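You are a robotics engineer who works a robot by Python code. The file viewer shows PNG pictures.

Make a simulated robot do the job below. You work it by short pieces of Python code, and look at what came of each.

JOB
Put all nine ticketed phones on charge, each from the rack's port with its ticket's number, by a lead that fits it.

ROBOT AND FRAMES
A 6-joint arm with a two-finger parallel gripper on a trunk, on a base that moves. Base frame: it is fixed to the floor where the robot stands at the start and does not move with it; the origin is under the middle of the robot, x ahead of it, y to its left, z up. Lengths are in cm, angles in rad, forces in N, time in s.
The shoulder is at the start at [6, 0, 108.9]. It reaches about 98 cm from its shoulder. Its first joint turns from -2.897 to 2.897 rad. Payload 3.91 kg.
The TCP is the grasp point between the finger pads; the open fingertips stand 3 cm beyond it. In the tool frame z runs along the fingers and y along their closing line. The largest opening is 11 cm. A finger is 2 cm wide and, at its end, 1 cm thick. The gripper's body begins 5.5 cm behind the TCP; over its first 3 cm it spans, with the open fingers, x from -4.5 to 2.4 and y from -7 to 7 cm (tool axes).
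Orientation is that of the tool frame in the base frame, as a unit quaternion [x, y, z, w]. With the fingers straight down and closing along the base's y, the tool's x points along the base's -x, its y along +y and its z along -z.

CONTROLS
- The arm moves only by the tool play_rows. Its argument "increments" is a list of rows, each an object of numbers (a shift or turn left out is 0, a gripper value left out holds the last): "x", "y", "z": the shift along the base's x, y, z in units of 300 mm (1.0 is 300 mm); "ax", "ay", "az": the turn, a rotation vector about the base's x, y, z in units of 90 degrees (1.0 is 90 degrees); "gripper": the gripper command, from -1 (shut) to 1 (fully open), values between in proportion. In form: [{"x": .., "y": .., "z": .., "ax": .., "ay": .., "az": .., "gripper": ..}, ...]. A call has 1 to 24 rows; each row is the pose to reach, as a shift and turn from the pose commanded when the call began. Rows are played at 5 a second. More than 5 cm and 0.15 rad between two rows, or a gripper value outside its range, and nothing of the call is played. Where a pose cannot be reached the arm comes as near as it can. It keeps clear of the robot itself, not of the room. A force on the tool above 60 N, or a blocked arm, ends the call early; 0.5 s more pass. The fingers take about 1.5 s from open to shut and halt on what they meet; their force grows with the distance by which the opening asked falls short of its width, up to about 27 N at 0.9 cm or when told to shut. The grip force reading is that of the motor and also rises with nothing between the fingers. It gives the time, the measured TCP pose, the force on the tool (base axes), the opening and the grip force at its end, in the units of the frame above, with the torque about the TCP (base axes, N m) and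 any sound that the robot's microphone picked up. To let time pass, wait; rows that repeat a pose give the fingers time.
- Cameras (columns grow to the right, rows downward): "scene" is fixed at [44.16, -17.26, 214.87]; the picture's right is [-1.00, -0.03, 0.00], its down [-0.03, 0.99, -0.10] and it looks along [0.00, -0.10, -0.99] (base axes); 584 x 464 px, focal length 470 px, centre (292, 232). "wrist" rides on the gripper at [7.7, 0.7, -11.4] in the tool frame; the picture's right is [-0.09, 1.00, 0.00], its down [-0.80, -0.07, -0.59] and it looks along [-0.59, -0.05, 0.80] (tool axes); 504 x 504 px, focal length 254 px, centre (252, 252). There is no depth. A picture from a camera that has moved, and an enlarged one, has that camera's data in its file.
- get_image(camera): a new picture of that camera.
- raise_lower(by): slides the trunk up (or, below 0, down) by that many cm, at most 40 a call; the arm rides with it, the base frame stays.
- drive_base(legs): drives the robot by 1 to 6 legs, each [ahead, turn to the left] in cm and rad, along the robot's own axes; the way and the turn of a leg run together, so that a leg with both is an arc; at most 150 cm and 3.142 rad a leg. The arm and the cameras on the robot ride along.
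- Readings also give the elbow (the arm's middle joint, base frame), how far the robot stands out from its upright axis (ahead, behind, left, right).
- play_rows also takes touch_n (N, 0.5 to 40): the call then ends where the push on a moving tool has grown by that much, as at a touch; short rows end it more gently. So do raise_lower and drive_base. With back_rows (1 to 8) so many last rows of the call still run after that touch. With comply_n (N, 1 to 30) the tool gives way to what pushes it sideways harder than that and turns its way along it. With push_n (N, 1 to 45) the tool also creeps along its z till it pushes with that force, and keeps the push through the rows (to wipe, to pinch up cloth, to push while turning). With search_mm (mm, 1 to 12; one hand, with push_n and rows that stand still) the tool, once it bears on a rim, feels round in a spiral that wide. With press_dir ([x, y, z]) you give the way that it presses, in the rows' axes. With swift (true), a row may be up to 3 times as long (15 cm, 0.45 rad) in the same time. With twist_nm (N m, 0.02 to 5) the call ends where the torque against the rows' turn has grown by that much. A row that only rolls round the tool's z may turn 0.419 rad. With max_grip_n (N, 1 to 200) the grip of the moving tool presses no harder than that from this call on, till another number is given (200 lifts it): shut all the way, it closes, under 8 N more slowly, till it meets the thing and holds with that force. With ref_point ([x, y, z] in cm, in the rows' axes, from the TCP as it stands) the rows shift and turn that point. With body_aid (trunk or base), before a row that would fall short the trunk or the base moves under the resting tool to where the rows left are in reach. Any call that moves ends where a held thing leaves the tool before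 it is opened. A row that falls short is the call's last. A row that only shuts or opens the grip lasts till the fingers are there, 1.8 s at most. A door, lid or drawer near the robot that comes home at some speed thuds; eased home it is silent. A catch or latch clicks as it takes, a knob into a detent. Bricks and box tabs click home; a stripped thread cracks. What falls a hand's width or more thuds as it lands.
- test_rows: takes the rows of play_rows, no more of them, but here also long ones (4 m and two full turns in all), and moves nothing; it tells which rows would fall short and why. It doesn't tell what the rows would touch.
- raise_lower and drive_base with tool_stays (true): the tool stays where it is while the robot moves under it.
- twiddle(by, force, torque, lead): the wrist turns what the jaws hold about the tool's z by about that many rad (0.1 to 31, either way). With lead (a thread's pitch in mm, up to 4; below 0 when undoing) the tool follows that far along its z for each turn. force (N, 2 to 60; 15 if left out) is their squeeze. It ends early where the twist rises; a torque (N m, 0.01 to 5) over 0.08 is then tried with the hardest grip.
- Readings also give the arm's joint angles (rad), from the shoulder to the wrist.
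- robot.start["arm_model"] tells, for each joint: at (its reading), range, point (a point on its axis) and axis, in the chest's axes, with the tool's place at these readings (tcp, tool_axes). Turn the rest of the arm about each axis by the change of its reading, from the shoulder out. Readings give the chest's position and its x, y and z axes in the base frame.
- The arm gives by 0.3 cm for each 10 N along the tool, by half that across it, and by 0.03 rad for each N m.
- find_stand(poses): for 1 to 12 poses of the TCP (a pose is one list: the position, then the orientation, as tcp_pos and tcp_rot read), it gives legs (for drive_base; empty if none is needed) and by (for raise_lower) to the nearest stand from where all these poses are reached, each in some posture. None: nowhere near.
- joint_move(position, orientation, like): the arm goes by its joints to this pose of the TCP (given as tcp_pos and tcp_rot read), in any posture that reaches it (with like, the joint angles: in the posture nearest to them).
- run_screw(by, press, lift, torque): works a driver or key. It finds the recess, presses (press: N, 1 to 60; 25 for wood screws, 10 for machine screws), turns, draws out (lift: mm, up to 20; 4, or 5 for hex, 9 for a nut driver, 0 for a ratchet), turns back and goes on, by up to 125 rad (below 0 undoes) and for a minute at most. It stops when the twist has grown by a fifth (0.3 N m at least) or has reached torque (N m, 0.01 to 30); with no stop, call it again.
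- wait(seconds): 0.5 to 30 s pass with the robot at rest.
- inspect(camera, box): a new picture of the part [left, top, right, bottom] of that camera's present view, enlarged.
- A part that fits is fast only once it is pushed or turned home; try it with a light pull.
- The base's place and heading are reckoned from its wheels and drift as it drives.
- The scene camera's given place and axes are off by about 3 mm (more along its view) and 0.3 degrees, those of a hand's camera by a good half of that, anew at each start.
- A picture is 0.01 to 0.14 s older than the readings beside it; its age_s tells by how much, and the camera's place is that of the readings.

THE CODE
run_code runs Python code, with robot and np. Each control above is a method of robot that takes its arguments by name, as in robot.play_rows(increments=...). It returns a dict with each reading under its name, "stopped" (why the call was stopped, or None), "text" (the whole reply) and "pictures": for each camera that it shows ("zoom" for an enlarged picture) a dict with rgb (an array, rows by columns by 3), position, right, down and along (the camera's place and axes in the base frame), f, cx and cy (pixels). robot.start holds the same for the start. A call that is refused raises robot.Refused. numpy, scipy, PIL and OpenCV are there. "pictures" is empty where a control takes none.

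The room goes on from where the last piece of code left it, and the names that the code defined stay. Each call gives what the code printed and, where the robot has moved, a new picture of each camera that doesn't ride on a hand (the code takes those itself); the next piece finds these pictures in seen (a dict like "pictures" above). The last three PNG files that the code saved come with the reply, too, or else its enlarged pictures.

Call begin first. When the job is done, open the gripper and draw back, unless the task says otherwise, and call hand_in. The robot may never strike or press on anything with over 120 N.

Request:
begin()

```text
The code runs in /workdir/runs/start0.
time: 0.0
tcp_pos: [-1.74, -43.36, 120.55]
tcp_rot: [-0.001, 1.0, 0.0, 0.0]
force: [-0.9, -0.4, 0.1]
torque: [0.0, 0.0, -0.03]
grip_width: 11.02
gripper_force: 0.1
joint angles: [1.747, 0.091, 0.0, 1.777, 0.0, 1.272, -1.747]
elbow: [4.87, -7.3, 148.26]
trunk travel left (down, up): [-51.4, 9.6]
robot x, y, heading: [-0.12, -0.11, 0.002]
stands out: [26.0, 26.0, 26.3, 50.2]
chest position: [-0.01, 0.05, 108.78]
chest axes: [[1.0, 0.0, 0.0001], [0.0, 1.0, 0.0], [-0.0001, 0.0, 1.0]]
at 0 s; pictures: scene
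```

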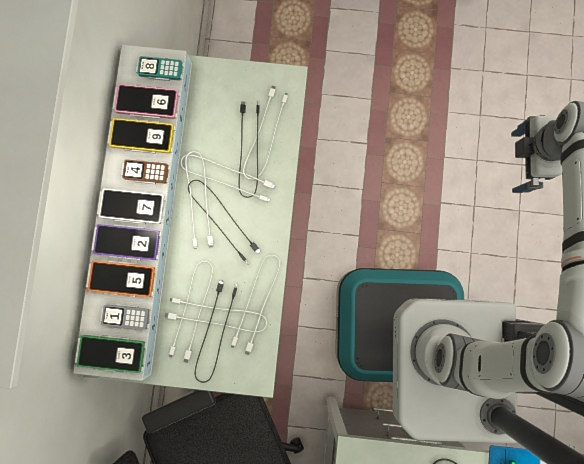

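```python
from PIL import Image
print({k:v for k,v in robot.start.items() if k not in('pictures','text')})
for k,p in robot.start['pictures'].items():
    print(k,{a:b for a,b in p.items() if a!='rgb'})
r=robot.inspect(camera='scene',box=[60,30,320,230])
Image.fromarray(r['pictures']['zoom']['rgb']).save('a.png')
print({a:b for a,b in r['pictures']['zoom'].items() if a!='rgb'}, r['pictures']['zoom']['rgb'].shape)
r=robot.inspect(camera='scene',box=[60,210,320,410])
Image.fromarray(r['pictures']['zoom']['rgb']).save('b.png')
r=robot.get_image(camera='wrist')
print(r['text'])
Image.fromarray(r['pictures']['wrist']['rgb']).save('c.png')
```

```text
{'stopped': None, 'time': 0.0, 'tcp_pos': [-1.74, -43.36, 120.55], 'tcp_rot': [-0.001, 1.0, 0.0, 0.0], 'force': [-0.9, -0.4, 0.1], 'torque': [0.0, 0.0, -0.03], 'grip_width': 11.02, 'gripper_force': 0.1, 'joint angles': [1.747, 0.091, 0.0, 1.777, 0.0, 1.272, -1.747], 'elbow': [4.87, -7.3, 148.26], 'trunk travel left (down, up)': [-51.4, 9.6], 'robot x, y, heading': [-0.12, -0.11, 0.002], 'stands out': [26.0, 26.0, 26.3, 50.2], 'chest position': [-0.01, 0.05, 108.78], 'chest axes': [[1.0, 0.0, 0.0001], [0.0, 1.0, 0.0], [-0.0001, 0.0, 1.0]], 'arm_model': {'at': [1.74725, 0.09146, 0.0, 1.77744, -0.00017, 1.27304, -1.74742], 'range': [[-2.86234, 2.86234], [-1.46608, 2.05949], [0.0, 0.0], [0.03491, 2.56563], [-2.86234, 2.86234], [-2.00713, 2.00713], [-3.00197, 3.00197]], 'point': [[6.01, 0.0, -15.99], [6.01, 0.0, 0.01], [5.82, -1.08, 11.96], [4.71, -7.3, 39.5], [2.53, -19.53, 39.64], [-1.7, -43.21, 32.25], [-1.7, -43.21, 25.25]], 'axis': [[-0.0001, 0.0, -1.0], [0.9845, -0.1756, -0.0001], [0.0, 0.0, 0.0], [0.9845, -0.1756, -0.0001], [-0.1679, -0.9411, -0.2936], [0.9845, -0.1755, -0.0002], [-0.0002, 0.0002, -1.0]], 'slides': [False, False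, False, False, False, False, False], 'tcp': [-1.7, -43.2, 11.75], 'tool_axes': [[-1.0, -0.0001, 0.0002], [-0.0001, 1.0, 0.0002], [-0.0002, 0.0002, -1.0]]}}
scene {'position': array([ 44.16, -17.26, 214.87]), 'right': array([-0.9995, -0.0302,  0.    ]), 'down': array([-0.0301,  0.9945, -0.1006]), 'along': array([ 0.003 , -0.1006, -0.9949]), 'f': 469.8, 'cx': 292.0, 'cy': 232.0, 'age_s': 0.064}
wrist {'position': array([ -9.48, -42.42, 132.02]), 'right': array([ 0.0882,  0.9961, -0.    ]), 'down': array([ 0.8017, -0.0709,  0.5935]), 'along': array([ 0.5912, -0.0523, -0.8048]), 'f': 253.6, 'cx': 252.0, 'cy': 252.0, 'age_s': 0.027}
{'position': array([ 44.16, -17.26, 214.87]), 'right': array([-0.9995, -0.0302,  0.    ]), 'down': array([-0.0301,  0.9945, -0.1006]), 'along': array([ 0.003 , -0.1006, -0.9949]), 'f': 1055.3, 'cx': 521.1, 'cy': 461.1, 'age_s': 0.064} (464, 584, 3)
taken
at 0 s; pictures: a.png, b.png, c.png
```

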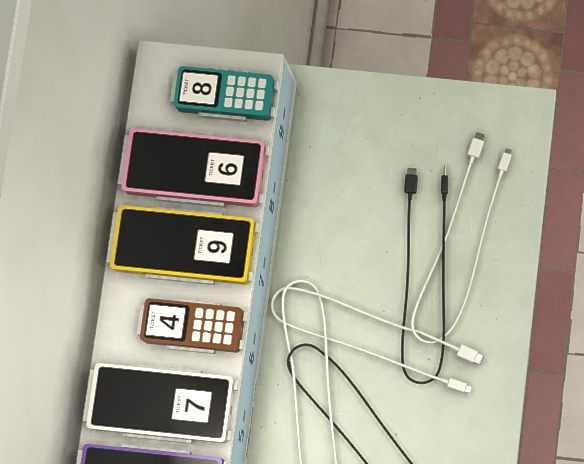

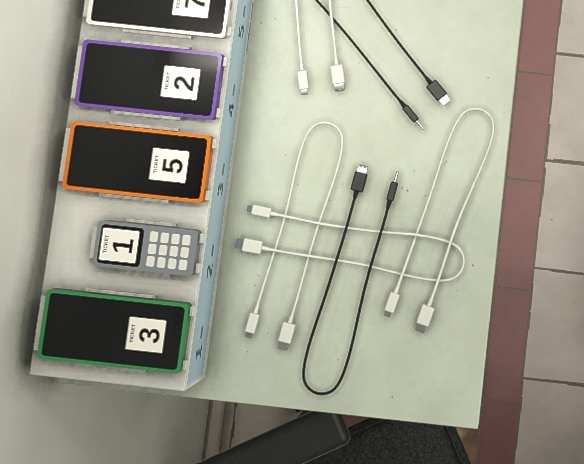

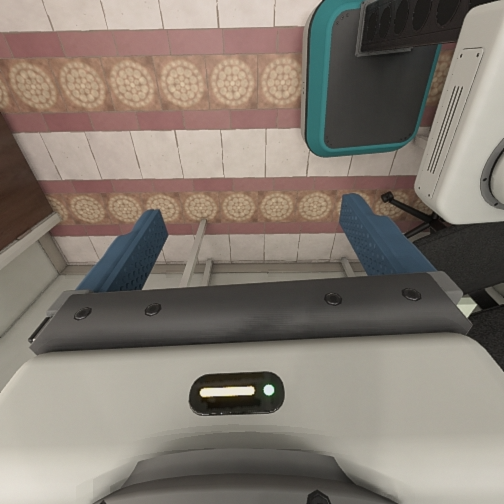

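```python
import cv2, json, time
from scipy.spatial.transform import Rotation as Rot
def zoom(cam,box,name=None,scale=1):
    r=robot.inspect(camera=cam,box=[int(b) for b in box]); p=r['pictures']['zoom']
    if name:
        im=Image.fromarray(p['rgb'])
        if scale!=1: im=im.resize((int(im.width*scale),int(im.height*scale)),Image.BICUBIC)
        im.save(name)
    return p
def mosaic(ps,name,cols=2):
    ims=[p['rgb'] if isinstance(p,dict) else p for p in ps]
    h=max(i.shape[0] for i in ims); w=max(i.shape[1] for i in ims)
    rows=(len(ims)+cols-1)//cols
    M=np.zeros((rows*h,cols*w,3),np.uint8)
    for k,i in enumerate(ims):
        M[(k//cols)*h:(k//cols)*h+i.shape[0],(k%cols)*w:(k%cols)*w+i.shape[1]]=i
    Image.fromarray(M).save(name)
ps=[zoom('scene',b) for b in ([215,70,312,147],[205,150,302,227],[180,205,277,282],[155,265,252,342])]
mosaic(ps,'a.png')
ps=[zoom('scene',b) for b in ([160,305,257,382],[205,300,302,377],[130,40,227,117],[100,310,197,387])]
mosaic(ps,'b.png')
```

```text
at 0 s; pictures: a.png, b.png
```

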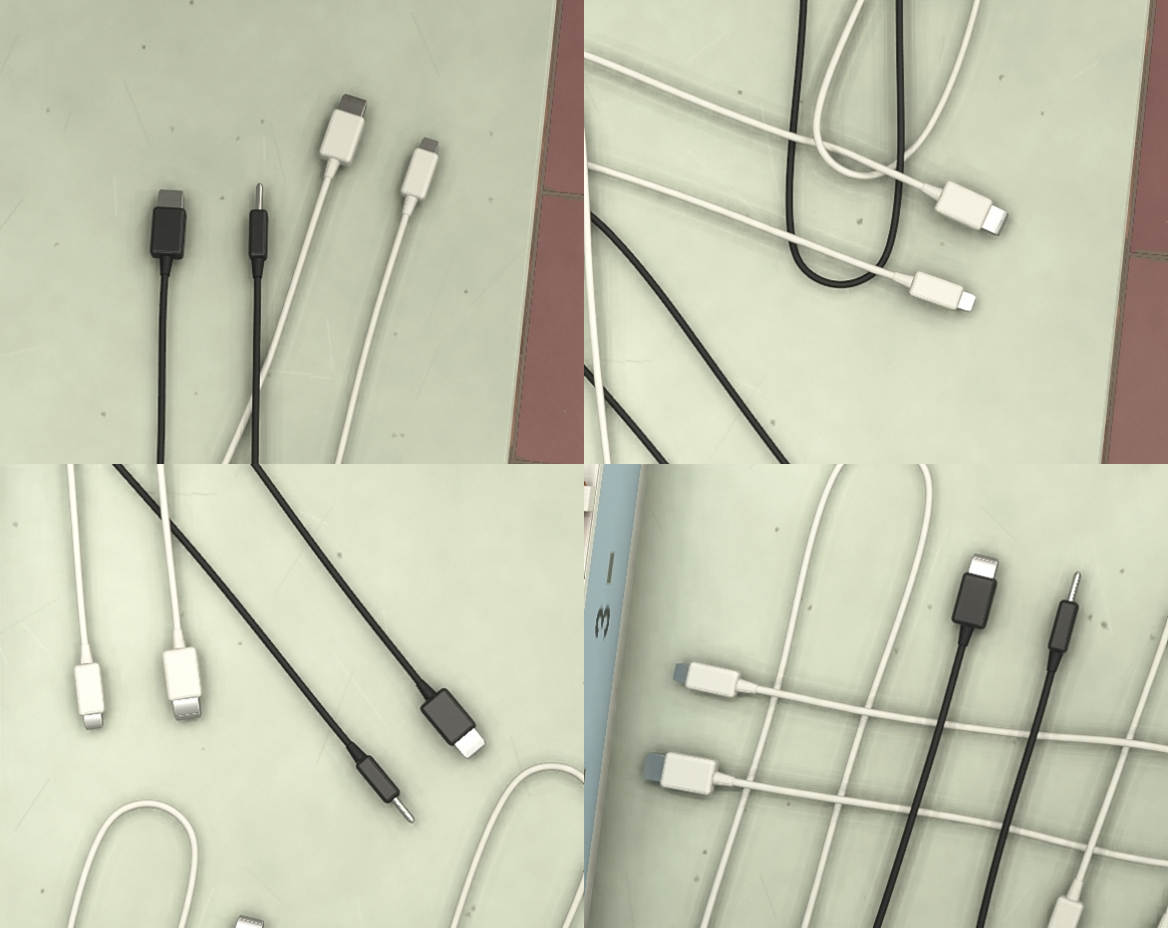

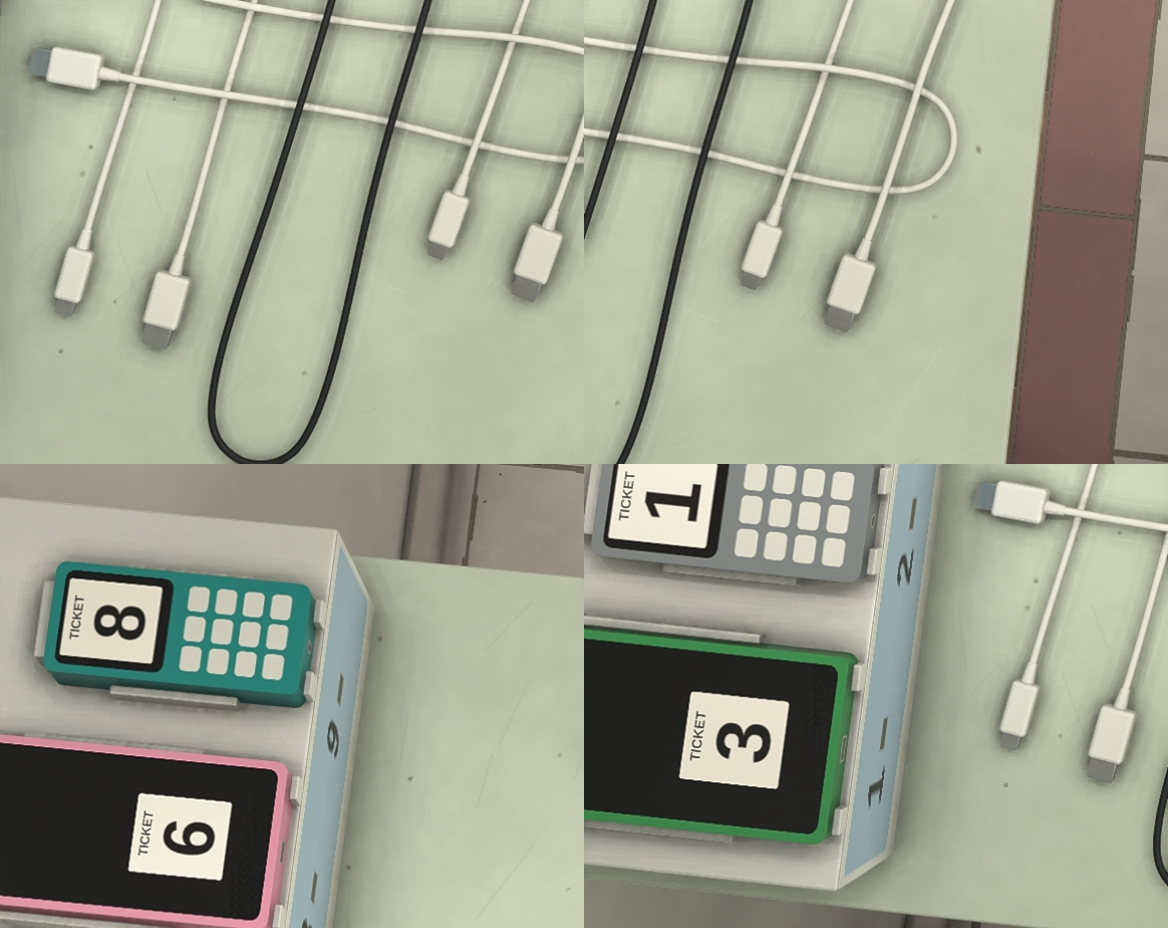

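```python
S={'r':robot.start}
def upd(r):
    if 'tcp_pos' in r: S['r']=r
    return r
def P(): return np.array(S['r']['tcp_pos'],float)
def Q(): return Rot.from_quat(S['r']['tcp_rot'])
RD=Rot.from_quat([0,1,0,0])
def ori(yaw=0,pitch=0,roll=0):
    # yaw about base z (deg); pitch>0 tilts fingertips forward (away from camera side)
    return Rot.from_euler('z',yaw,degrees=True)*Rot.from_euler('x',roll,degrees=True)*Rot.from_euler('y',-pitch,degrees=True)*RD
def row(dp,rv=(0,0,0),g=None):
    d={'x':float(dp[0])/30,'y':float(dp[1])/30,'z':float(dp[2])/30,'ax':float(rv[0])/(np.pi/2),'ay':float(rv[1])/(np.pi/2),'az':float(rv[2])/(np.pi/2)}
    if g is not None: d['gripper']=float(g)
    return d
def brief(r):
    return 't=%.1f p=%s F=%s T=%s w=%.2f gf=%.1f stop=%s'%(r['time'],r['tcp_pos'],r['force'],r['torque'],r['grip_width'],r['gripper_force'],r['stopped'])
def ray(p,u,v):
    d=p['along']+p['right']*(u-p['cx'])/p['f']+p['down']*(v-p['cy'])/p['f']
    return np.array(p['position'],float),d/np.linalg.norm(d)
def onz(p,u,v,z):
    o,d=ray(p,u,v); return o+d*(z-o[2])/d[2]
def proj(p,X):
    d=np.asarray(X,float)-p['position']
    a=d@p['along']
    return np.stack([p['cx']+p['f']*(d@p['right'])/a,p['cy']+p['f']*(d@p['down'])/a],-1)
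def tri(obs):
    A=np.zeros((3,3));b=np.zeros(3)
    for p,u,v in obs:
        o,d=ray(p,u,v);M=np.eye(3)-np.outer(d,d);A+=M;b+=M@o
    X=np.linalg.solve(A,b)
    return X,[np.round(proj(p,X)-[u,v],1).tolist() for p,u,v in obs]
sc=robot.start['pictures']['scene']
for uv in [(307,66),(273,397),(196,57),(152,384)]:
    print(uv,onz(sc,*uv,75).round(1))
def mkrows(p0,R0,p1,R1,step=3.0,astep=0.1,g=None):
    dp=np.array(p1)-p0; rv=(R1*R0.inv()).as_rotvec()
    n=int(max(1,np.ceil(np.linalg.norm(dp)/step),np.ceil(np.linalg.norm(rv)/astep)))
    return [row(dp*k/n,rv*k/n,g) for k in range(1,n+1)]
rows=mkrows(P(),Q(),[50,-20,110],RD,step=4)
print(len(rows))
t=robot.test_rows(increments=rows);print(t['text'])
```

```text
(307, 66) [ 41.5 -83.3  75. ]
(273, 397) [48.6 16.7 75. ]
(196, 57) [ 76.1 -85.2  75. ]
(152, 384) [83.8 14.1 75. ]
15
every row is in reach
at 0 s; pictures: scene
```

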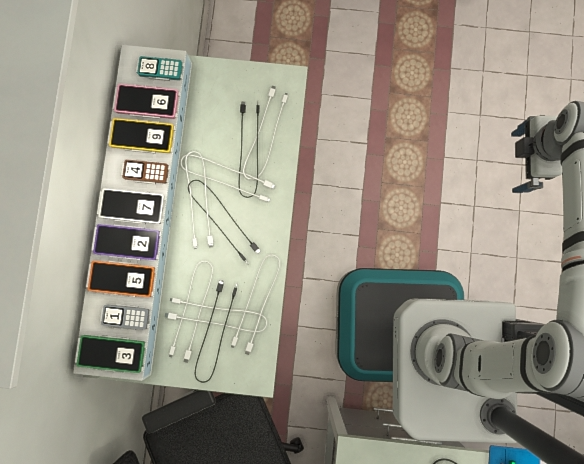

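```python
def play(rows,**kw):
    r=upd(robot.play_rows(increments=rows,**kw)); return r
def goto(p1,R1=None,step=3.0,astep=0.1,g=None,hold=0,quiet=False,**kw):
    p0=P();R0=Q()
    if R1 is None:R1=R0
    p1=np.array(p1,float)
    dp=p1-p0; rv=(R1*R0.inv()).as_rotvec()
    n=int(max(1,np.ceil(np.linalg.norm(dp)/step),np.ceil(np.linalg.norm(rv)/astep)))
    k0=0
    while k0<n:
        k1=min(n,k0+22)
        pa=p0+dp*k0/n; Ra=Rot.from_rotvec(rv*k0/n)*R0
        rows=[row(dp*(k-k0)/n,rv*(k-k0)/n,g) for k in range(k0+1,k1+1)]
        if k1==n: rows+= [rows[-1]]*hold
        r=play(rows,**kw)
        if r['stopped']: print('STOP',r['stopped']);break
        k0=k1
    if not quiet: print(brief(r))
    return r
def snap(cam='wrist',name=None,scale=1):
    r=robot.get_image(camera=cam);p=r['pictures'][cam]
    if name:
        im=Image.fromarray(p['rgb'])
        if scale!=1: im=im.resize((int(im.width*scale),int(im.height*scale)),Image.BICUBIC)
        im.save(name)
    return p
goto([25,-40,120],RD)
r=goto([55,-20,112],ori(-4.4,10))
print(r['text'])
w1=snap('wrist','a.png',2)
```

```text
t=2.3 p=[25.05, -39.84, 120.12] F=[0.6, 0.1, -0.5] T=[0.02, -0.03, 0.0] w=11.02 gf=0.2 stop=None
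t=5.5 p=[54.95, -20.02, 111.93] F=[0.8, -0.3, -0.6] T=[0.01, 0.03, 0.01] w=11.02 gf=0.1 stop=None
time: 5.5
tcp_pos: [54.95, -20.02, 111.93]
tcp_rot: [0.039, 0.995, -0.005, 0.087]
force: [0.8, -0.3, -0.6]
torque: [0.01, 0.03, 0.01]
grip_width: 11.02
gripper_force: 0.1
joint angles: [0.408, 0.29, 0.0, 1.766, 0.066, 0.922, -0.365]
elbow: [19.66, -6.16, 146.03]
joints allow a turn about the tool's z of: [3.316, -2.618]
trunk travel left (down, up): [-51.4, 9.6]
robot x, y, heading: [-0.12, -0.11, 0.002]
stands out: [58.5, 26.0, 26.3, 27.1]
chest position: [-0.02, 0.05, 108.78]
chest axes: [[1.0, 0.0, 0.0001], [0.0, 1.0, 0.0001], [-0.0001, -0.0001, 1.0]]
at 6 s; pictures: scene, a.png
```

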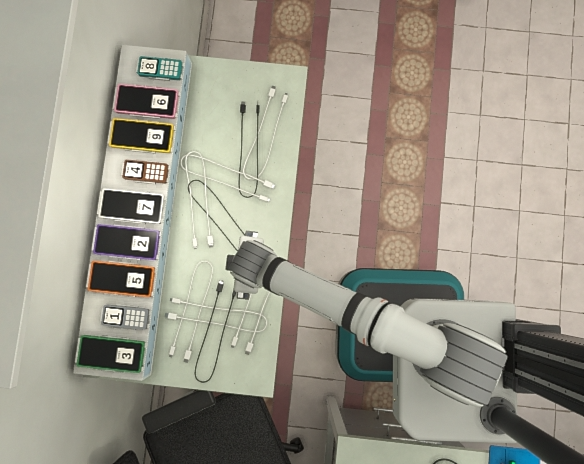

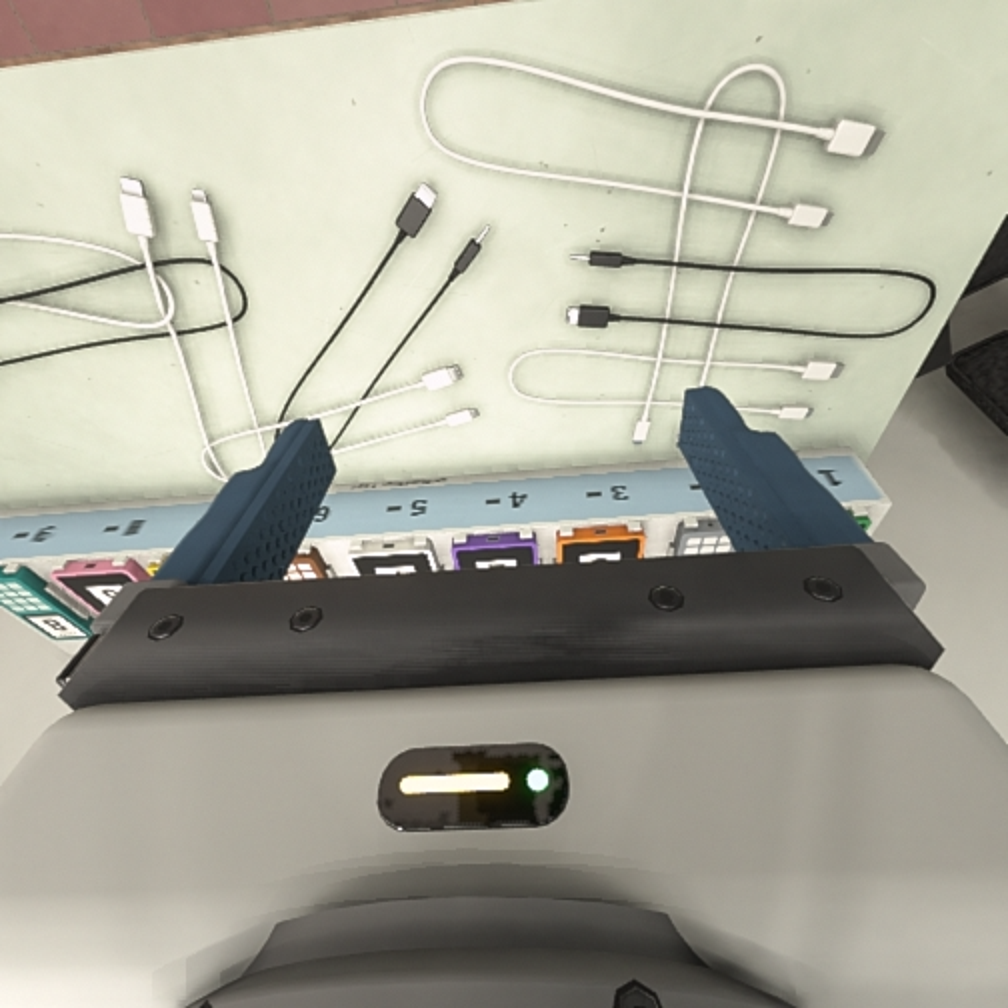

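```python
print(tri([(w1,286,128.5),(sc,237.05,283.1)]))
print(tri([(w1,489/2,226/2),(sc,180+411/584*97,205+(821-464)/464*77)]))
print(tri([(w1,890/2,503/2),(sc,100+(838-584)/584*97,310+(888-464)/464*77)]))
def flip(p):
    q=dict(p);h,w=p['rgb'].shape[:2]
    q['rgb']=np.ascontiguousarray(p['rgb'][::-1,::-1]);q['right']=-np.array(p['right']);q['down']=-np.array(p['down']);q['cx']=w-p['cx'];q['cy']=h-p['cy']
    return q
p=flip(zoom('wrist',[160,215,340,305]));print(p['rgb'].shape,p['f'],p['cx'],p['cy'])
Image.fromarray(p['rgb']).resize((p['rgb'].shape[1]*2,p['rgb'].shape[0]*2)).save('a.png')
```

```text
(array([ 58.95400822, -15.82885855,  87.23859401]), [[-0.2, 0.1], [0.0, 0.1]])
(array([ 56.14107646, -20.91936449,  87.33467673]), [[-0.8, 0.0], [-0.1, 0.3]])
(array([81.46968531,  9.19165003, 92.52821782]), [[1.1, -0.5], [-0.4, -0.6]])
(504, 504, 3) 710.1 246.39999999999998 274.4
at 6 s; pictures: a.png
```

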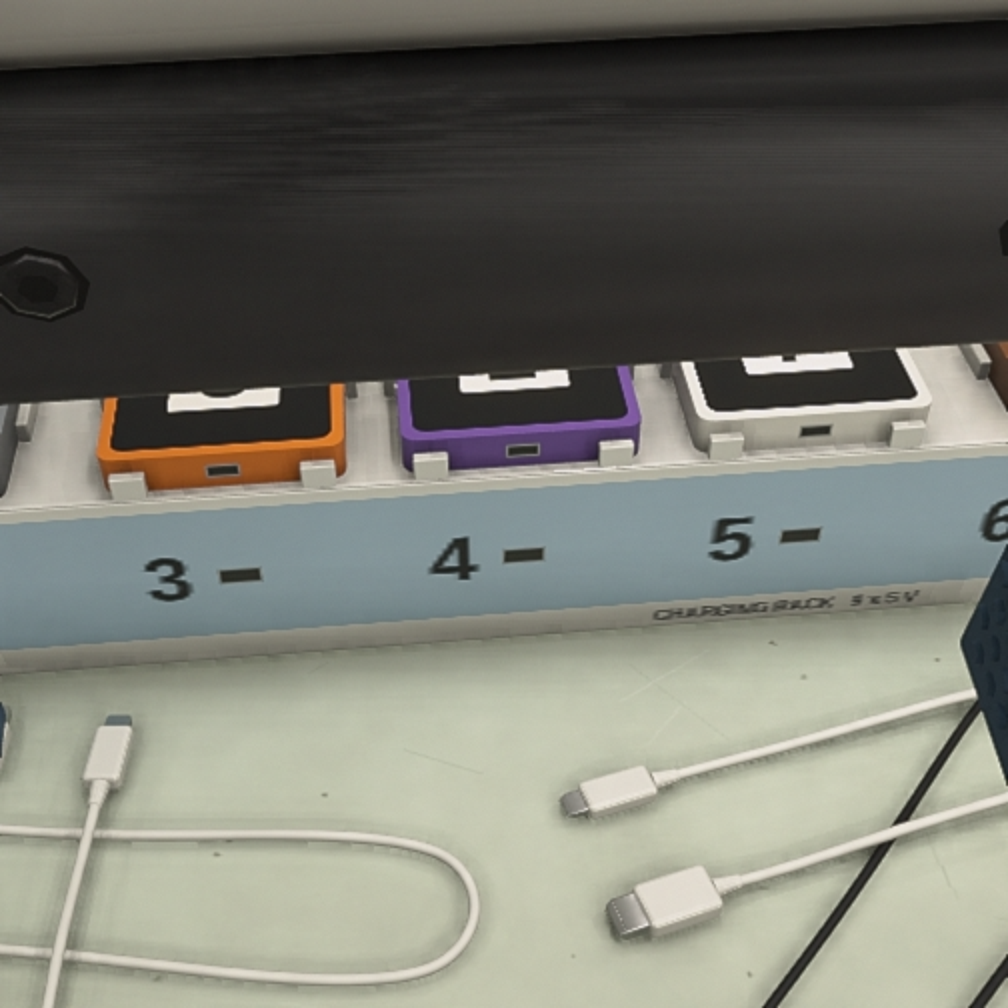

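```python
for uv in [(307,66),(273,397),(196,57),(152,384)]:
    print(uv,onz(sc,*uv,87).round(1))
goto([42,-5,122],RD)
r=upd(robot.drive_base(legs=[[12,-1.571],[17,0],[7,1.495]]))
print(r['text'])
```

```text
(307, 66) [ 41.7 -77.6  87. ]
(273, 397) [48.2 13.8 87. ]
(196, 57) [ 73.3 -79.3  87. ]
(152, 384) [80.4 11.4 87. ]
t=7.6 p=[41.77, -4.93, 121.7] F=[-0.2, 0.4, -0.3] T=[0.0, -0.01, -0.02] w=11.02 gf=0.0 stop=None
time: 17.4
tcp_pos: [52.97, -37.69, 121.96]
tcp_rot: [0.042, 0.999, 0.001, 0.001]
force: [-0.2, -0.6, 0.6]
torque: [-0.01, 0.01, -0.02]
grip_width: 11.02
gripper_force: 0.0
joint angles: [0.141, -0.103, 0.0, 1.957, 0.002, 1.286, -0.141]
elbow: [17.33, -29.33, 149.05]
trunk travel left (down, up): [-51.4, 9.6]
robot x, y, heading: [11.63, -29.42, -0.088]
stands out: [46.4, 26.0, 26.3, 26.3]
chest position: [11.71, -29.1, 108.71]
chest axes: [[0.9964, -0.0845, 0.0001], [0.0845, 0.9964, -0.0002], [-0.0001, 0.0002, 1.0]]
at 17 s; pictures: scene
```

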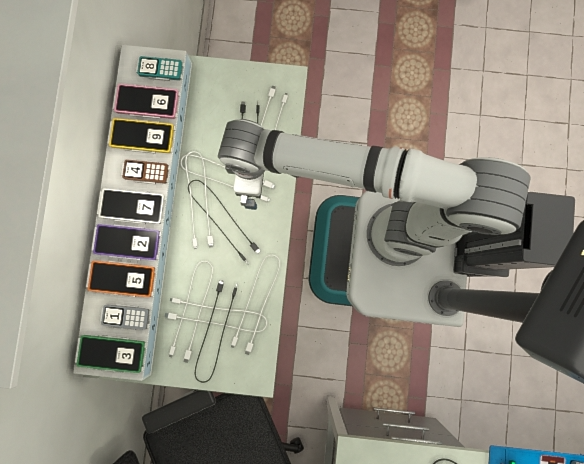

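```python
A=onz(sc,100+(838-584)/584*97,310+(888-464)/464*77,92.5);B=onz(sc,185.8,50.95,92.5)
print(A,B,np.linalg.norm(A-B),np.degrees(np.arctan2(*(A-B)[:2])))
YAW=-5.0
def wz(box,name=None,scale=1):
    p=flip(zoom('wrist',box))
    if name: save(p,name,scale)
    return p
def save(p,name,scale=1):
    im=Image.fromarray(p['rgb'] if isinstance(p,dict) else p)
    if scale!=1: im=im.resize((int(im.width*scale),int(im.height*scale)),Image.BICUBIC)
    im.save(name)
def wfull(name=None,scale=1):
    p=flip(snap('wrist'))
    if name: save(p,name,scale)
    return p
goto([66,-32,104],ori(YAW,25))
w=wfull('a.png',2)
z=wz([170,150,330,310],'b.png',2)
```

```text
[81.37376141  9.33058606 92.5       ] [ 74.94545958 -78.3125123   92.5       ] 87.87852840122534 4.194924897442792
t=19.5 p=[66.12, -31.94, 103.93] F=[0.3, -0.2, 0.0] T=[-0.04, -0.02, -0.02] w=11.02 gf=0.1 stop=None
at 19 s; pictures: scene, a.png, b.png
```

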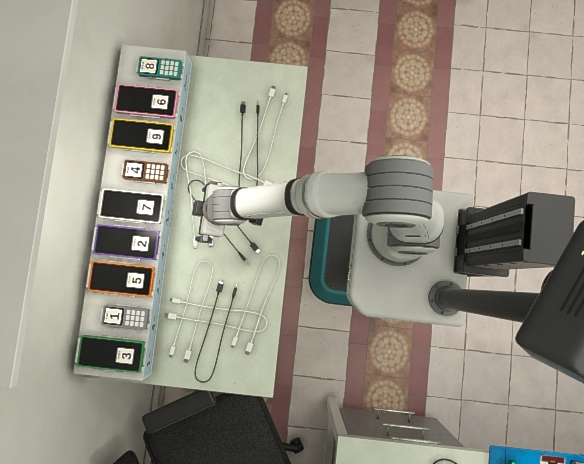

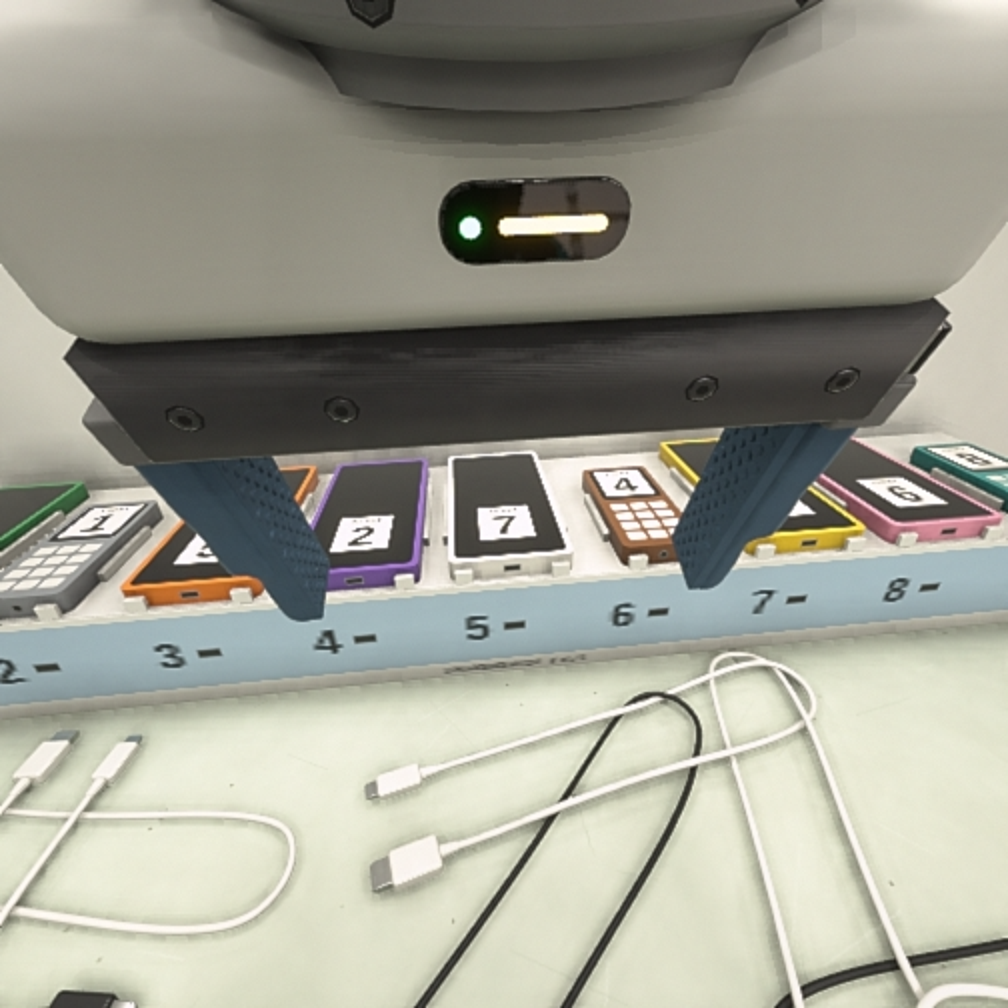

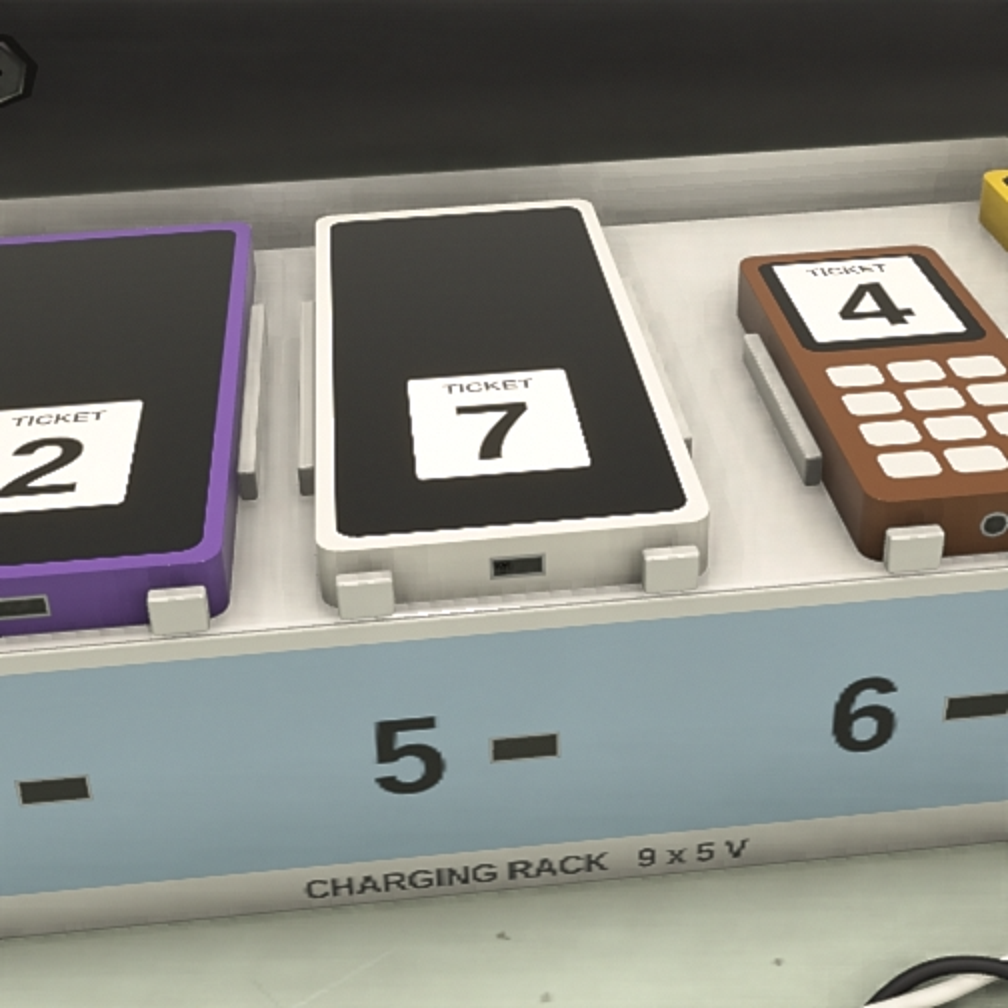

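```python
z5a=z
goto([70,-36,99],ori(YAW,35))
w=wfull('a.png',2)
z5b=wz([150,170,310,330],'b.png',2)
```

```text
t=20.7 p=[69.29, -35.39, 99.79] F=[-0.1, 0.6, 0.1] T=[-0.01, -0.02, 0.02] w=11.02 gf=0.1 stop=None
at 21 s; pictures: scene, a.png, b.png
```

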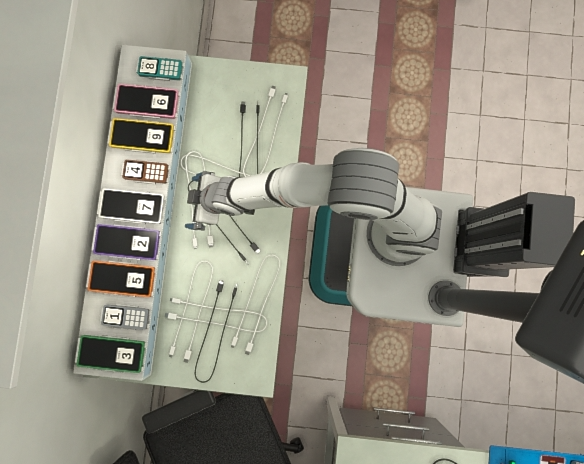

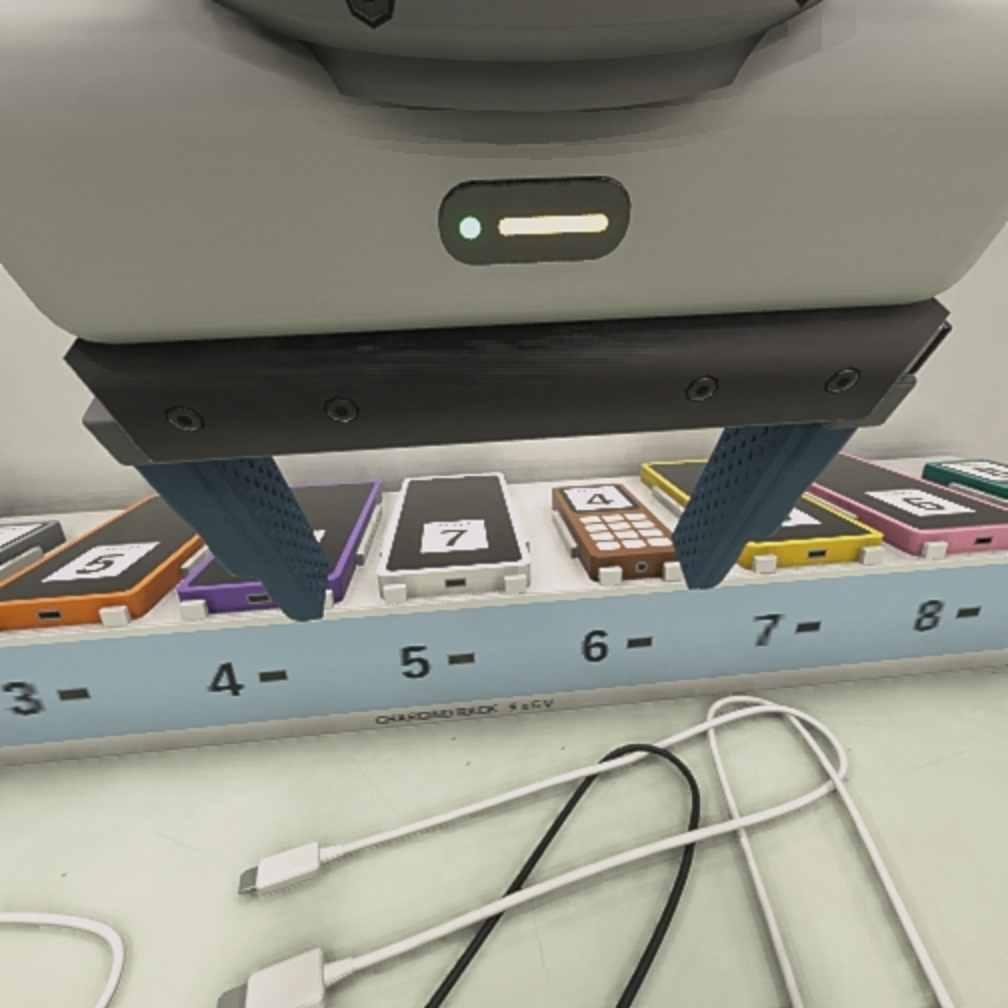

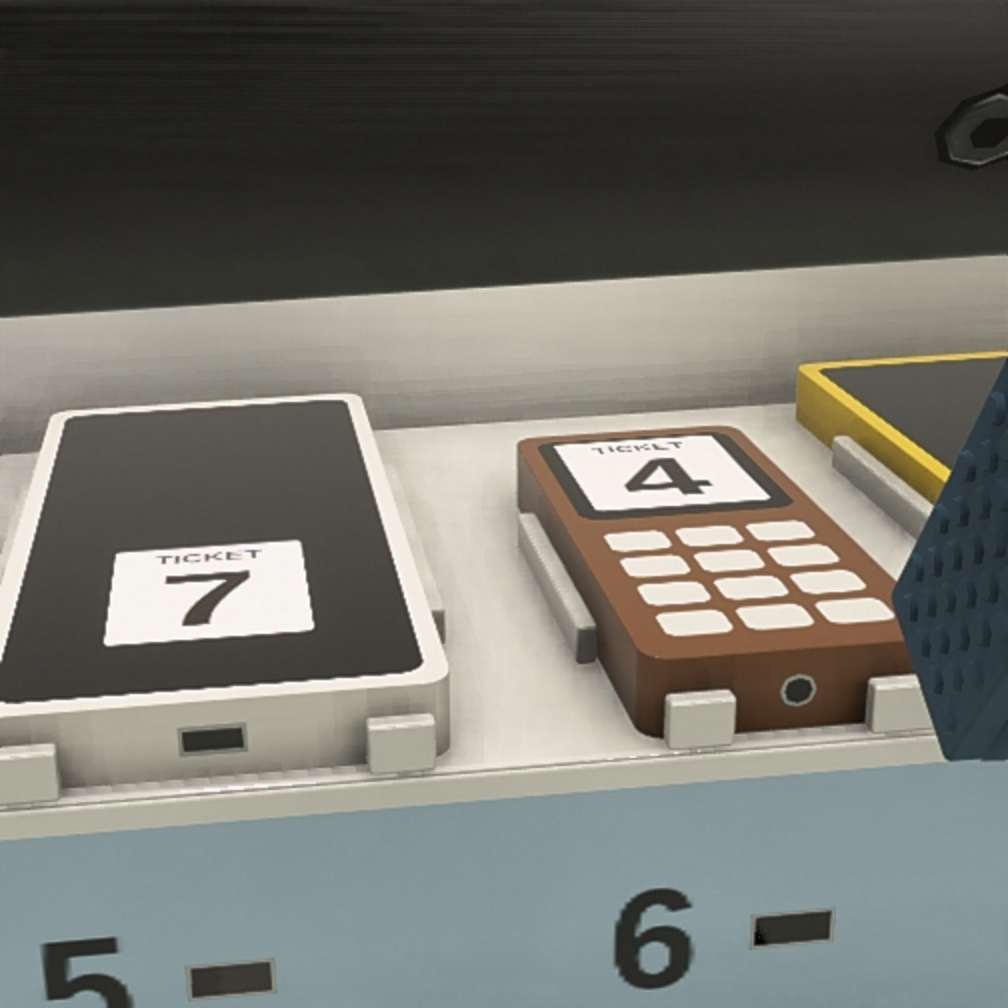

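```python
print(S['r']['text'])
r=upd(robot.wait(seconds=0.5));print(r['text'])
print(z5b['position'], P()+Q().apply([7.7,0.7,-11.4]))
print(tri([(z5a,517/2,566/2),(z5b,212/2,739/2)]))
print(tri([(z5a,524/2,746/2),(z5b,231/2,978/2)]))
print(tri([(z5a,993/2,523/2),(z5b,798/2,690/2)]))
print(tri([(z5a,408/2,378/2),(z5b,115/2,551/2)]))
print(tri([(z5a,567/2,369/2),(z5b,301/2,540/2)]))
print(tri([(z5a,591/2,465/2),(z5b,315/2,630/2)]))
print(tri([(z5a,583/2,207/2),(z5b,346/2,400/2)]))
```

```text
time: 20.7
tcp_pos: [69.29, -35.39, 99.79]
tcp_rot: [0.043, 0.957, -0.017, 0.287]
force: [-0.1, 0.6, 0.1]
torque: [-0.01, -0.02, 0.02]
grip_width: 11.02
gripper_force: 0.1
joint angles: [0.028, 0.339, 0.0, 2.206, 0.223, 0.014, -0.244]
elbow: [34.4, -31.48, 145.25]
out of reach, approached as far as the arm can: row 3 (row 3: the arm can't take that pose from this posture; short by 1.2 cm and 0.035 rad)
joints allow a turn about the tool's z of: [5.411, -3.491]
trunk travel left (down, up): [-51.4, 9.6]
robot x, y, heading: [11.63, -29.42, -0.088]
stands out: [60.6, 26.0, 26.3, 26.3]
chest position: [11.72, -29.12, 108.71]
chest axes: [[0.9964, -0.0844, 0.0], [0.0844, 0.9964, 0.0], [0.0, 0.0, 1.0]]
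time: 21.2
tcp_pos: [69.32, -35.39, 99.75]
tcp_rot: [0.043, 0.957, -0.017, 0.287]
force: [0.1, 0.3, 0.4]
mean force: [0.09, 0.1, -0.1]
torque: [-0.05, -0.04, -0.01]
grip_width: 11.02
gripper_force: 0.0
joint angles: [0.028, 0.339, 0.0, 2.206, 0.222, 0.014, -0.243]
elbow: [34.4, -31.48, 145.25]
trunk travel left (down, up): [-51.4, 9.6]
robot x, y, heading: [11.63, -29.42, -0.088]
stands out: [60.6, 26.0, 26.3, 26.3]
chest position: [11.74, -29.12, 108.71]
chest axes: [[0.9964, -0.0844, -0.0002], [0.0844, 0.9964, 0.0], [0.0002, 0.0, 1.0]]
[ 56.9  -33.48 105.04] [ 56.73757894 -33.48252626 105.0210743 ]
(array([ 80.66980121, -34.3560298 ,  92.06072465]), [[0.0, -0.1], [-0.1, 0.2]])
(array([ 80.56056632, -34.34478832,  87.36202188]), [[-0.1, 0.0], [0.1, -0.0]])
(array([ 80.15712792, -44.41773934,  91.95317232]), [[1.1, -0.4], [-1.4, 0.6]])
(array([ 87.44652732, -32.99156525,  92.91662318]), [[-0.4, 0.3], [0.4, -0.3]])
(array([ 86.99740948, -36.73986007,  92.92596717]), [[-0.3, 0.2], [0.3, -0.2]])
(array([ 83.07162566, -36.4516153 ,  92.71438009]), [[0.2, -0.2], [-0.3, 0.3]])
(array([ 96.26105257, -39.1572984 ,  92.98663393]), [[-0.8, 0.5], [0.8, -0.5]])
at 21 s; pictures: scene
```

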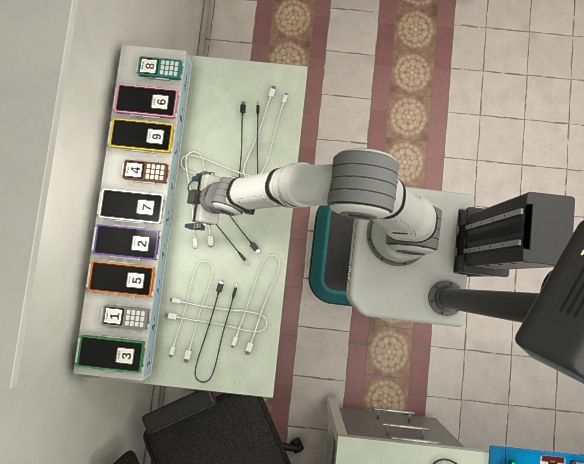

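```python
AM=robot.start['arm_model']
from scipy.optimize import least_squares
def fk(q,r=None,dz=0):
    r=r or S['r']
    p=np.array(AM['tcp'],float);R=Rot.from_matrix(np.array(AM['tool_axes']).T)
    for j in range(6,-1,-1):
        ax=np.array(AM['axis'][j],float)
        if np.linalg.norm(ax)<0.5: continue
        Rj=Rot.from_rotvec(ax/np.linalg.norm(ax)*(q[j]-AM['at'][j]));c=np.array(AM['point'][j])
        p=c+Rj.apply(p-c);R=Rj*R
    C=Rot.from_matrix(np.array(r['chest axes']).T)
    return np.array(r['chest position'])+C.apply(p)+[0,0,dz],C*R
q=S['r']['joint angles'];p,R=fk(q);print(p,P(),np.degrees((R*Q().inv()).magnitude()))
IDX=[0,1,3,4,5,6]
def ik(p,R,dz=0,q0=None):
    if q0 is None: q0=[0,0.3,0,1.8,0,1.0,0]
    def f(x):
        q=np.zeros(7);q[IDX]=x;pp,RR=fk(q,dz=dz)
        return np.r_[pp-p,20*(RR*R.inv()).as_rotvec()]
    s=least_squares(f,np.array(q0)[IDX]);q=np.zeros(7);q[IDX]=s.x
    return q.round(2),round(float(np.linalg.norm(s.fun)),2)
for dz in (0,-10,-20):
    print('dz',dz)
    for p,R in [([78,-34,92],ori(-5,0)),([78,-34,92],ori(-5,25)),([81,5,92],ori(-5,0)),([75,-73,92],ori(-5,0)),([75,-73,92],ori(-5,25)),([50,-40,90],ori(90,0)),([70,-36,99],ori(-5,35))]:
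        print(p,ik(np.array(p),R,dz))
```

```text
[ 69.47699482 -35.41117743  99.58003105] [ 69.32 -35.39  99.75] 0.09672718557219658
dz 0
[78, -34, 92] (array([-0.01,  0.77,  0.  ,  1.54, -0.  ,  0.83,  0.01]), 0.0)
[78, -34, 92] (array([-0.01,  0.65,  0.  ,  1.87, -0.04,  0.19,  0.05]), 0.0)
[81, 5, 92] (array([-0.59,  1.07,  0.  ,  0.93, -0.  ,  1.14,  0.59]), 0.0)
[75, -73, 92] (array([ 0.56,  1.06,  0.  ,  0.95,  0.  ,  1.13, -0.56]), 0.0)
[75, -73, 92] (array([ 0.63,  0.89,  0.  ,  1.36,  0.47,  0.58, -0.99]), 0.0)
[50, -40, 90] (array([ 0.23,  0.39,  0.  ,  2.43,  0.  ,  0.32, -1.88]), 0.0)
[70, -36, 99] (array([ 0.05,  0.36,  0.  ,  2.21, -0.6 , -0.04,  0.56]), 0.0)
dz -10
[78, -34, 92] (array([-0.01,  0.64,  0.  ,  1.48, -0.  ,  1.02,  0.01]), 0.0)
[78, -34, 92] (array([-0.01,  0.48,  0.  ,  1.83, -0.02,  0.4 ,  0.03]), 0.0)
[81, 5, 92] (array([-0.59,  0.98,  0.  ,  0.84, -0.  ,  1.32,  0.59]), 0.0)
[75, -73, 92] (array([ 0.56,  0.97,  0.  ,  0.86,  0.  ,  1.31, -0.56]), 0.0)
[75, -73, 92] (array([ 0.64,  0.76,  0.  ,  1.31,  0.38,  0.75, -0.87]), 0.0)
[50, -40, 90] (array([ 0.23,  0.13,  0.  ,  2.38,  0.  ,  0.64, -1.88]), 0.0)
[70, -36, 99] (array([ 0.05,  0.17,  0.  ,  2.12,  0.11,  0.24, -0.14]), 0.0)
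dz -20
[78, -34, 92] (array([-0.01,  0.55,  0.  ,  1.35, -0.  ,  1.24,  0.01]), 0.0)
[78, -34, 92] (array([-0.01,  0.35,  0.  ,  1.71, -0.01,  0.64,  0.03]), 0.0)
[81, 5, 92] (array([-0.59,  0.97,  0.  ,  0.58, -0.  ,  1.59,  0.59]), 0.0)
[75, -73, 92] (array([ 0.56,  0.95,  0.  ,  0.62,  0.  ,  1.57, -0.56]), 0.0)
[75, -73, 92] (array([ 0.64,  0.68,  0.  ,  1.18,  0.31,  0.95, -0.77]), 0.0)
[50, -40, 90] (array([ 0.23, -0.06,  0.  ,  2.24,  0.  ,  0.95, -1.88]), 0.0)
[70, -36, 99] (array([ 0.05,  0.05,  0.  ,  1.97,  0.05,  0.51, -0.08]), 0.0)
at 21 s; pictures: none, as the robot has not moved
```

```python
def settle(t=0.5):
    return upd(robot.wait(seconds=t))
_goto=goto
def goto(p1,R1=None,quiet=False,fix=True,**kw):
    r=_goto(p1,R1,quiet=True,**kw)
    if 'out of reach' in r['text']: print([l for l in r['text'].split('\n') if 'out of reach' in l])
    if fix and not r['stopped']:
        e=np.linalg.norm(P()-np.array(p1)); ea=0 if R1 is None else (R1*Q().inv()).magnitude()
        if e>0.25 or ea>0.015: print('resid',round(e,2),round(ea,3))
    if not quiet: print(brief(r))
    return r
goto([62,-34,118],ori(YAW,10))
r=upd(robot.raise_lower(by=-12));print(r['text'])
```

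```text
t=23.1 p=[62.01, -34.13, 118.12] F=[0.4, -1.3, -0.7] T=[0.03, -0.03, -0.01] w=11.02 gf=0.1 stop=None
time: 25.1
tcp_pos: [62.14, -34.05, 106.26]
tcp_rot: [0.044, 0.995, -0.005, 0.086]
force: [-0.2, 0.4, 0.2]
torque: [0.02, 0.01, 0.0]
grip_width: 11.02
gripper_force: 0.1
joint angles: [0.016, 0.037, 0.0, 1.916, -0.003, 1.016, -0.009]
elbow: [22.79, -30.02, 136.61]
trunk travel left (down, up): [-39.4, 21.6]
robot x, y, heading: [11.63, -29.42, -0.088]
stands out: [53.9, 26.0, 26.3, 26.3]
chest position: [11.83, -29.1, 96.88]
chest axes: [[0.9964, -0.0844, -0.0001], [0.0844, 0.9964, 0.0], [0.0001, 0.0, 1.0]]
at 25 s; pictures: scene
```

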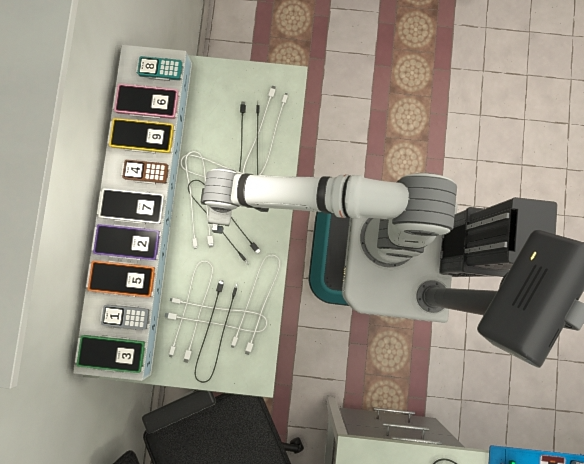

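```python
def en(yaw): return np.array([np.cos(np.radians(yaw)),np.sin(np.radians(yaw)),0])
def et(yaw): return np.array([-np.sin(np.radians(yaw)),np.cos(np.radians(yaw)),0])
EZ=np.array([0,0,1.])
YAW=-4.6
def port0(k): return np.array([78.6,-34.2,89.0])+et(YAW)*9.7*(5-k)
def camnow():
    return snap('wrist')
def zoomat(X,size=84,cam=None):
    c=cam or camnow()
    u,v=proj(c,X)
    u=int(round(np.clip(u,size/2,504-size/2)));v=int(round(np.clip(v,size/2,504-size/2)))
    return wz([u-size//2,v-size//2,u+size//2,v+size//2])
SV={}
goto(port0(1)-en(YAW)*8+EZ*13,ori(YAW,25))
for k in range(1,10):
    goto(port0(k)-en(YAW)*7+EZ*9,ori(YAW,28),hold=1)
    c=camnow()
    SV[k,'a']=zoomat(port0(k)+EZ*2,96,c);SV[k,'af']=flip(c)
mosaic([SV[k,'a'] for k in range(1,10)],'a.png',3)
```

```text
resid 0.47 0.006
t=28.3 p=[73.29, 5.0, 102.08] F=[0.3, -0.4, -0.7] T=[-0.03, 0.0, 0.03] w=11.02 gf=0.1 stop=None
resid 0.3 0.008
t=29.4 p=[74.94, 5.08, 97.78] F=[-0.2, 0.2, -0.7] T=[-0.01, -0.01, -0.02] w=11.02 gf=0.2 stop=None
t=30.7 p=[73.85, -4.63, 97.91] F=[0.1, 0.2, 0.6] T=[0.04, 0.01, -0.01] w=11.02 gf=0.0 stop=None
t=31.8 p=[73.03, -14.23, 98.14] F=[0.3, -0.1, 0.0] T=[0.01, 0.0, -0.01] w=11.02 gf=0.1 stop=None
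resid 0.35 0.011
t=33.2 p=[72.71, -24.14, 98.0] F=[0.2, -0.5, -0.3] T=[0.0, -0.01, 0.0] w=11.02 gf=0.0 stop=None
t=34.4 p=[71.62, -33.54, 98.06] F=[-1.1, 0.4, 0.7] T=[-0.01, -0.01, -0.01] w=11.02 gf=0.0 stop=None
resid 0.32 0.004
t=35.7 p=[70.77, -43.19, 97.71] F=[0.3, -1.0, -0.3] T=[-0.01, 0.0, 0.02] w=11.02 gf=0.1 stop=None
t=37.2 p=[70.17, -52.92, 98.15] F=[0.0, 0.3, 0.4] T=[0.01, 0.01, 0.0] w=11.02 gf=0.1 stop=None
resid 0.31 0.005
t=38.4 p=[69.33, -62.95, 98.0] F=[-0.7, -0.4, -0.5] T=[-0.04, -0.02, -0.02] w=11.02 gf=0.0 stop=None
t=39.8 p=[68.39, -72.2, 98.14] F=[0.4, -0.8, 0.4] T=[-0.02, 0.02, 0.0] w=11.02 gf=0.1 stop=None
at 40 s; pictures: scene, a.png
```

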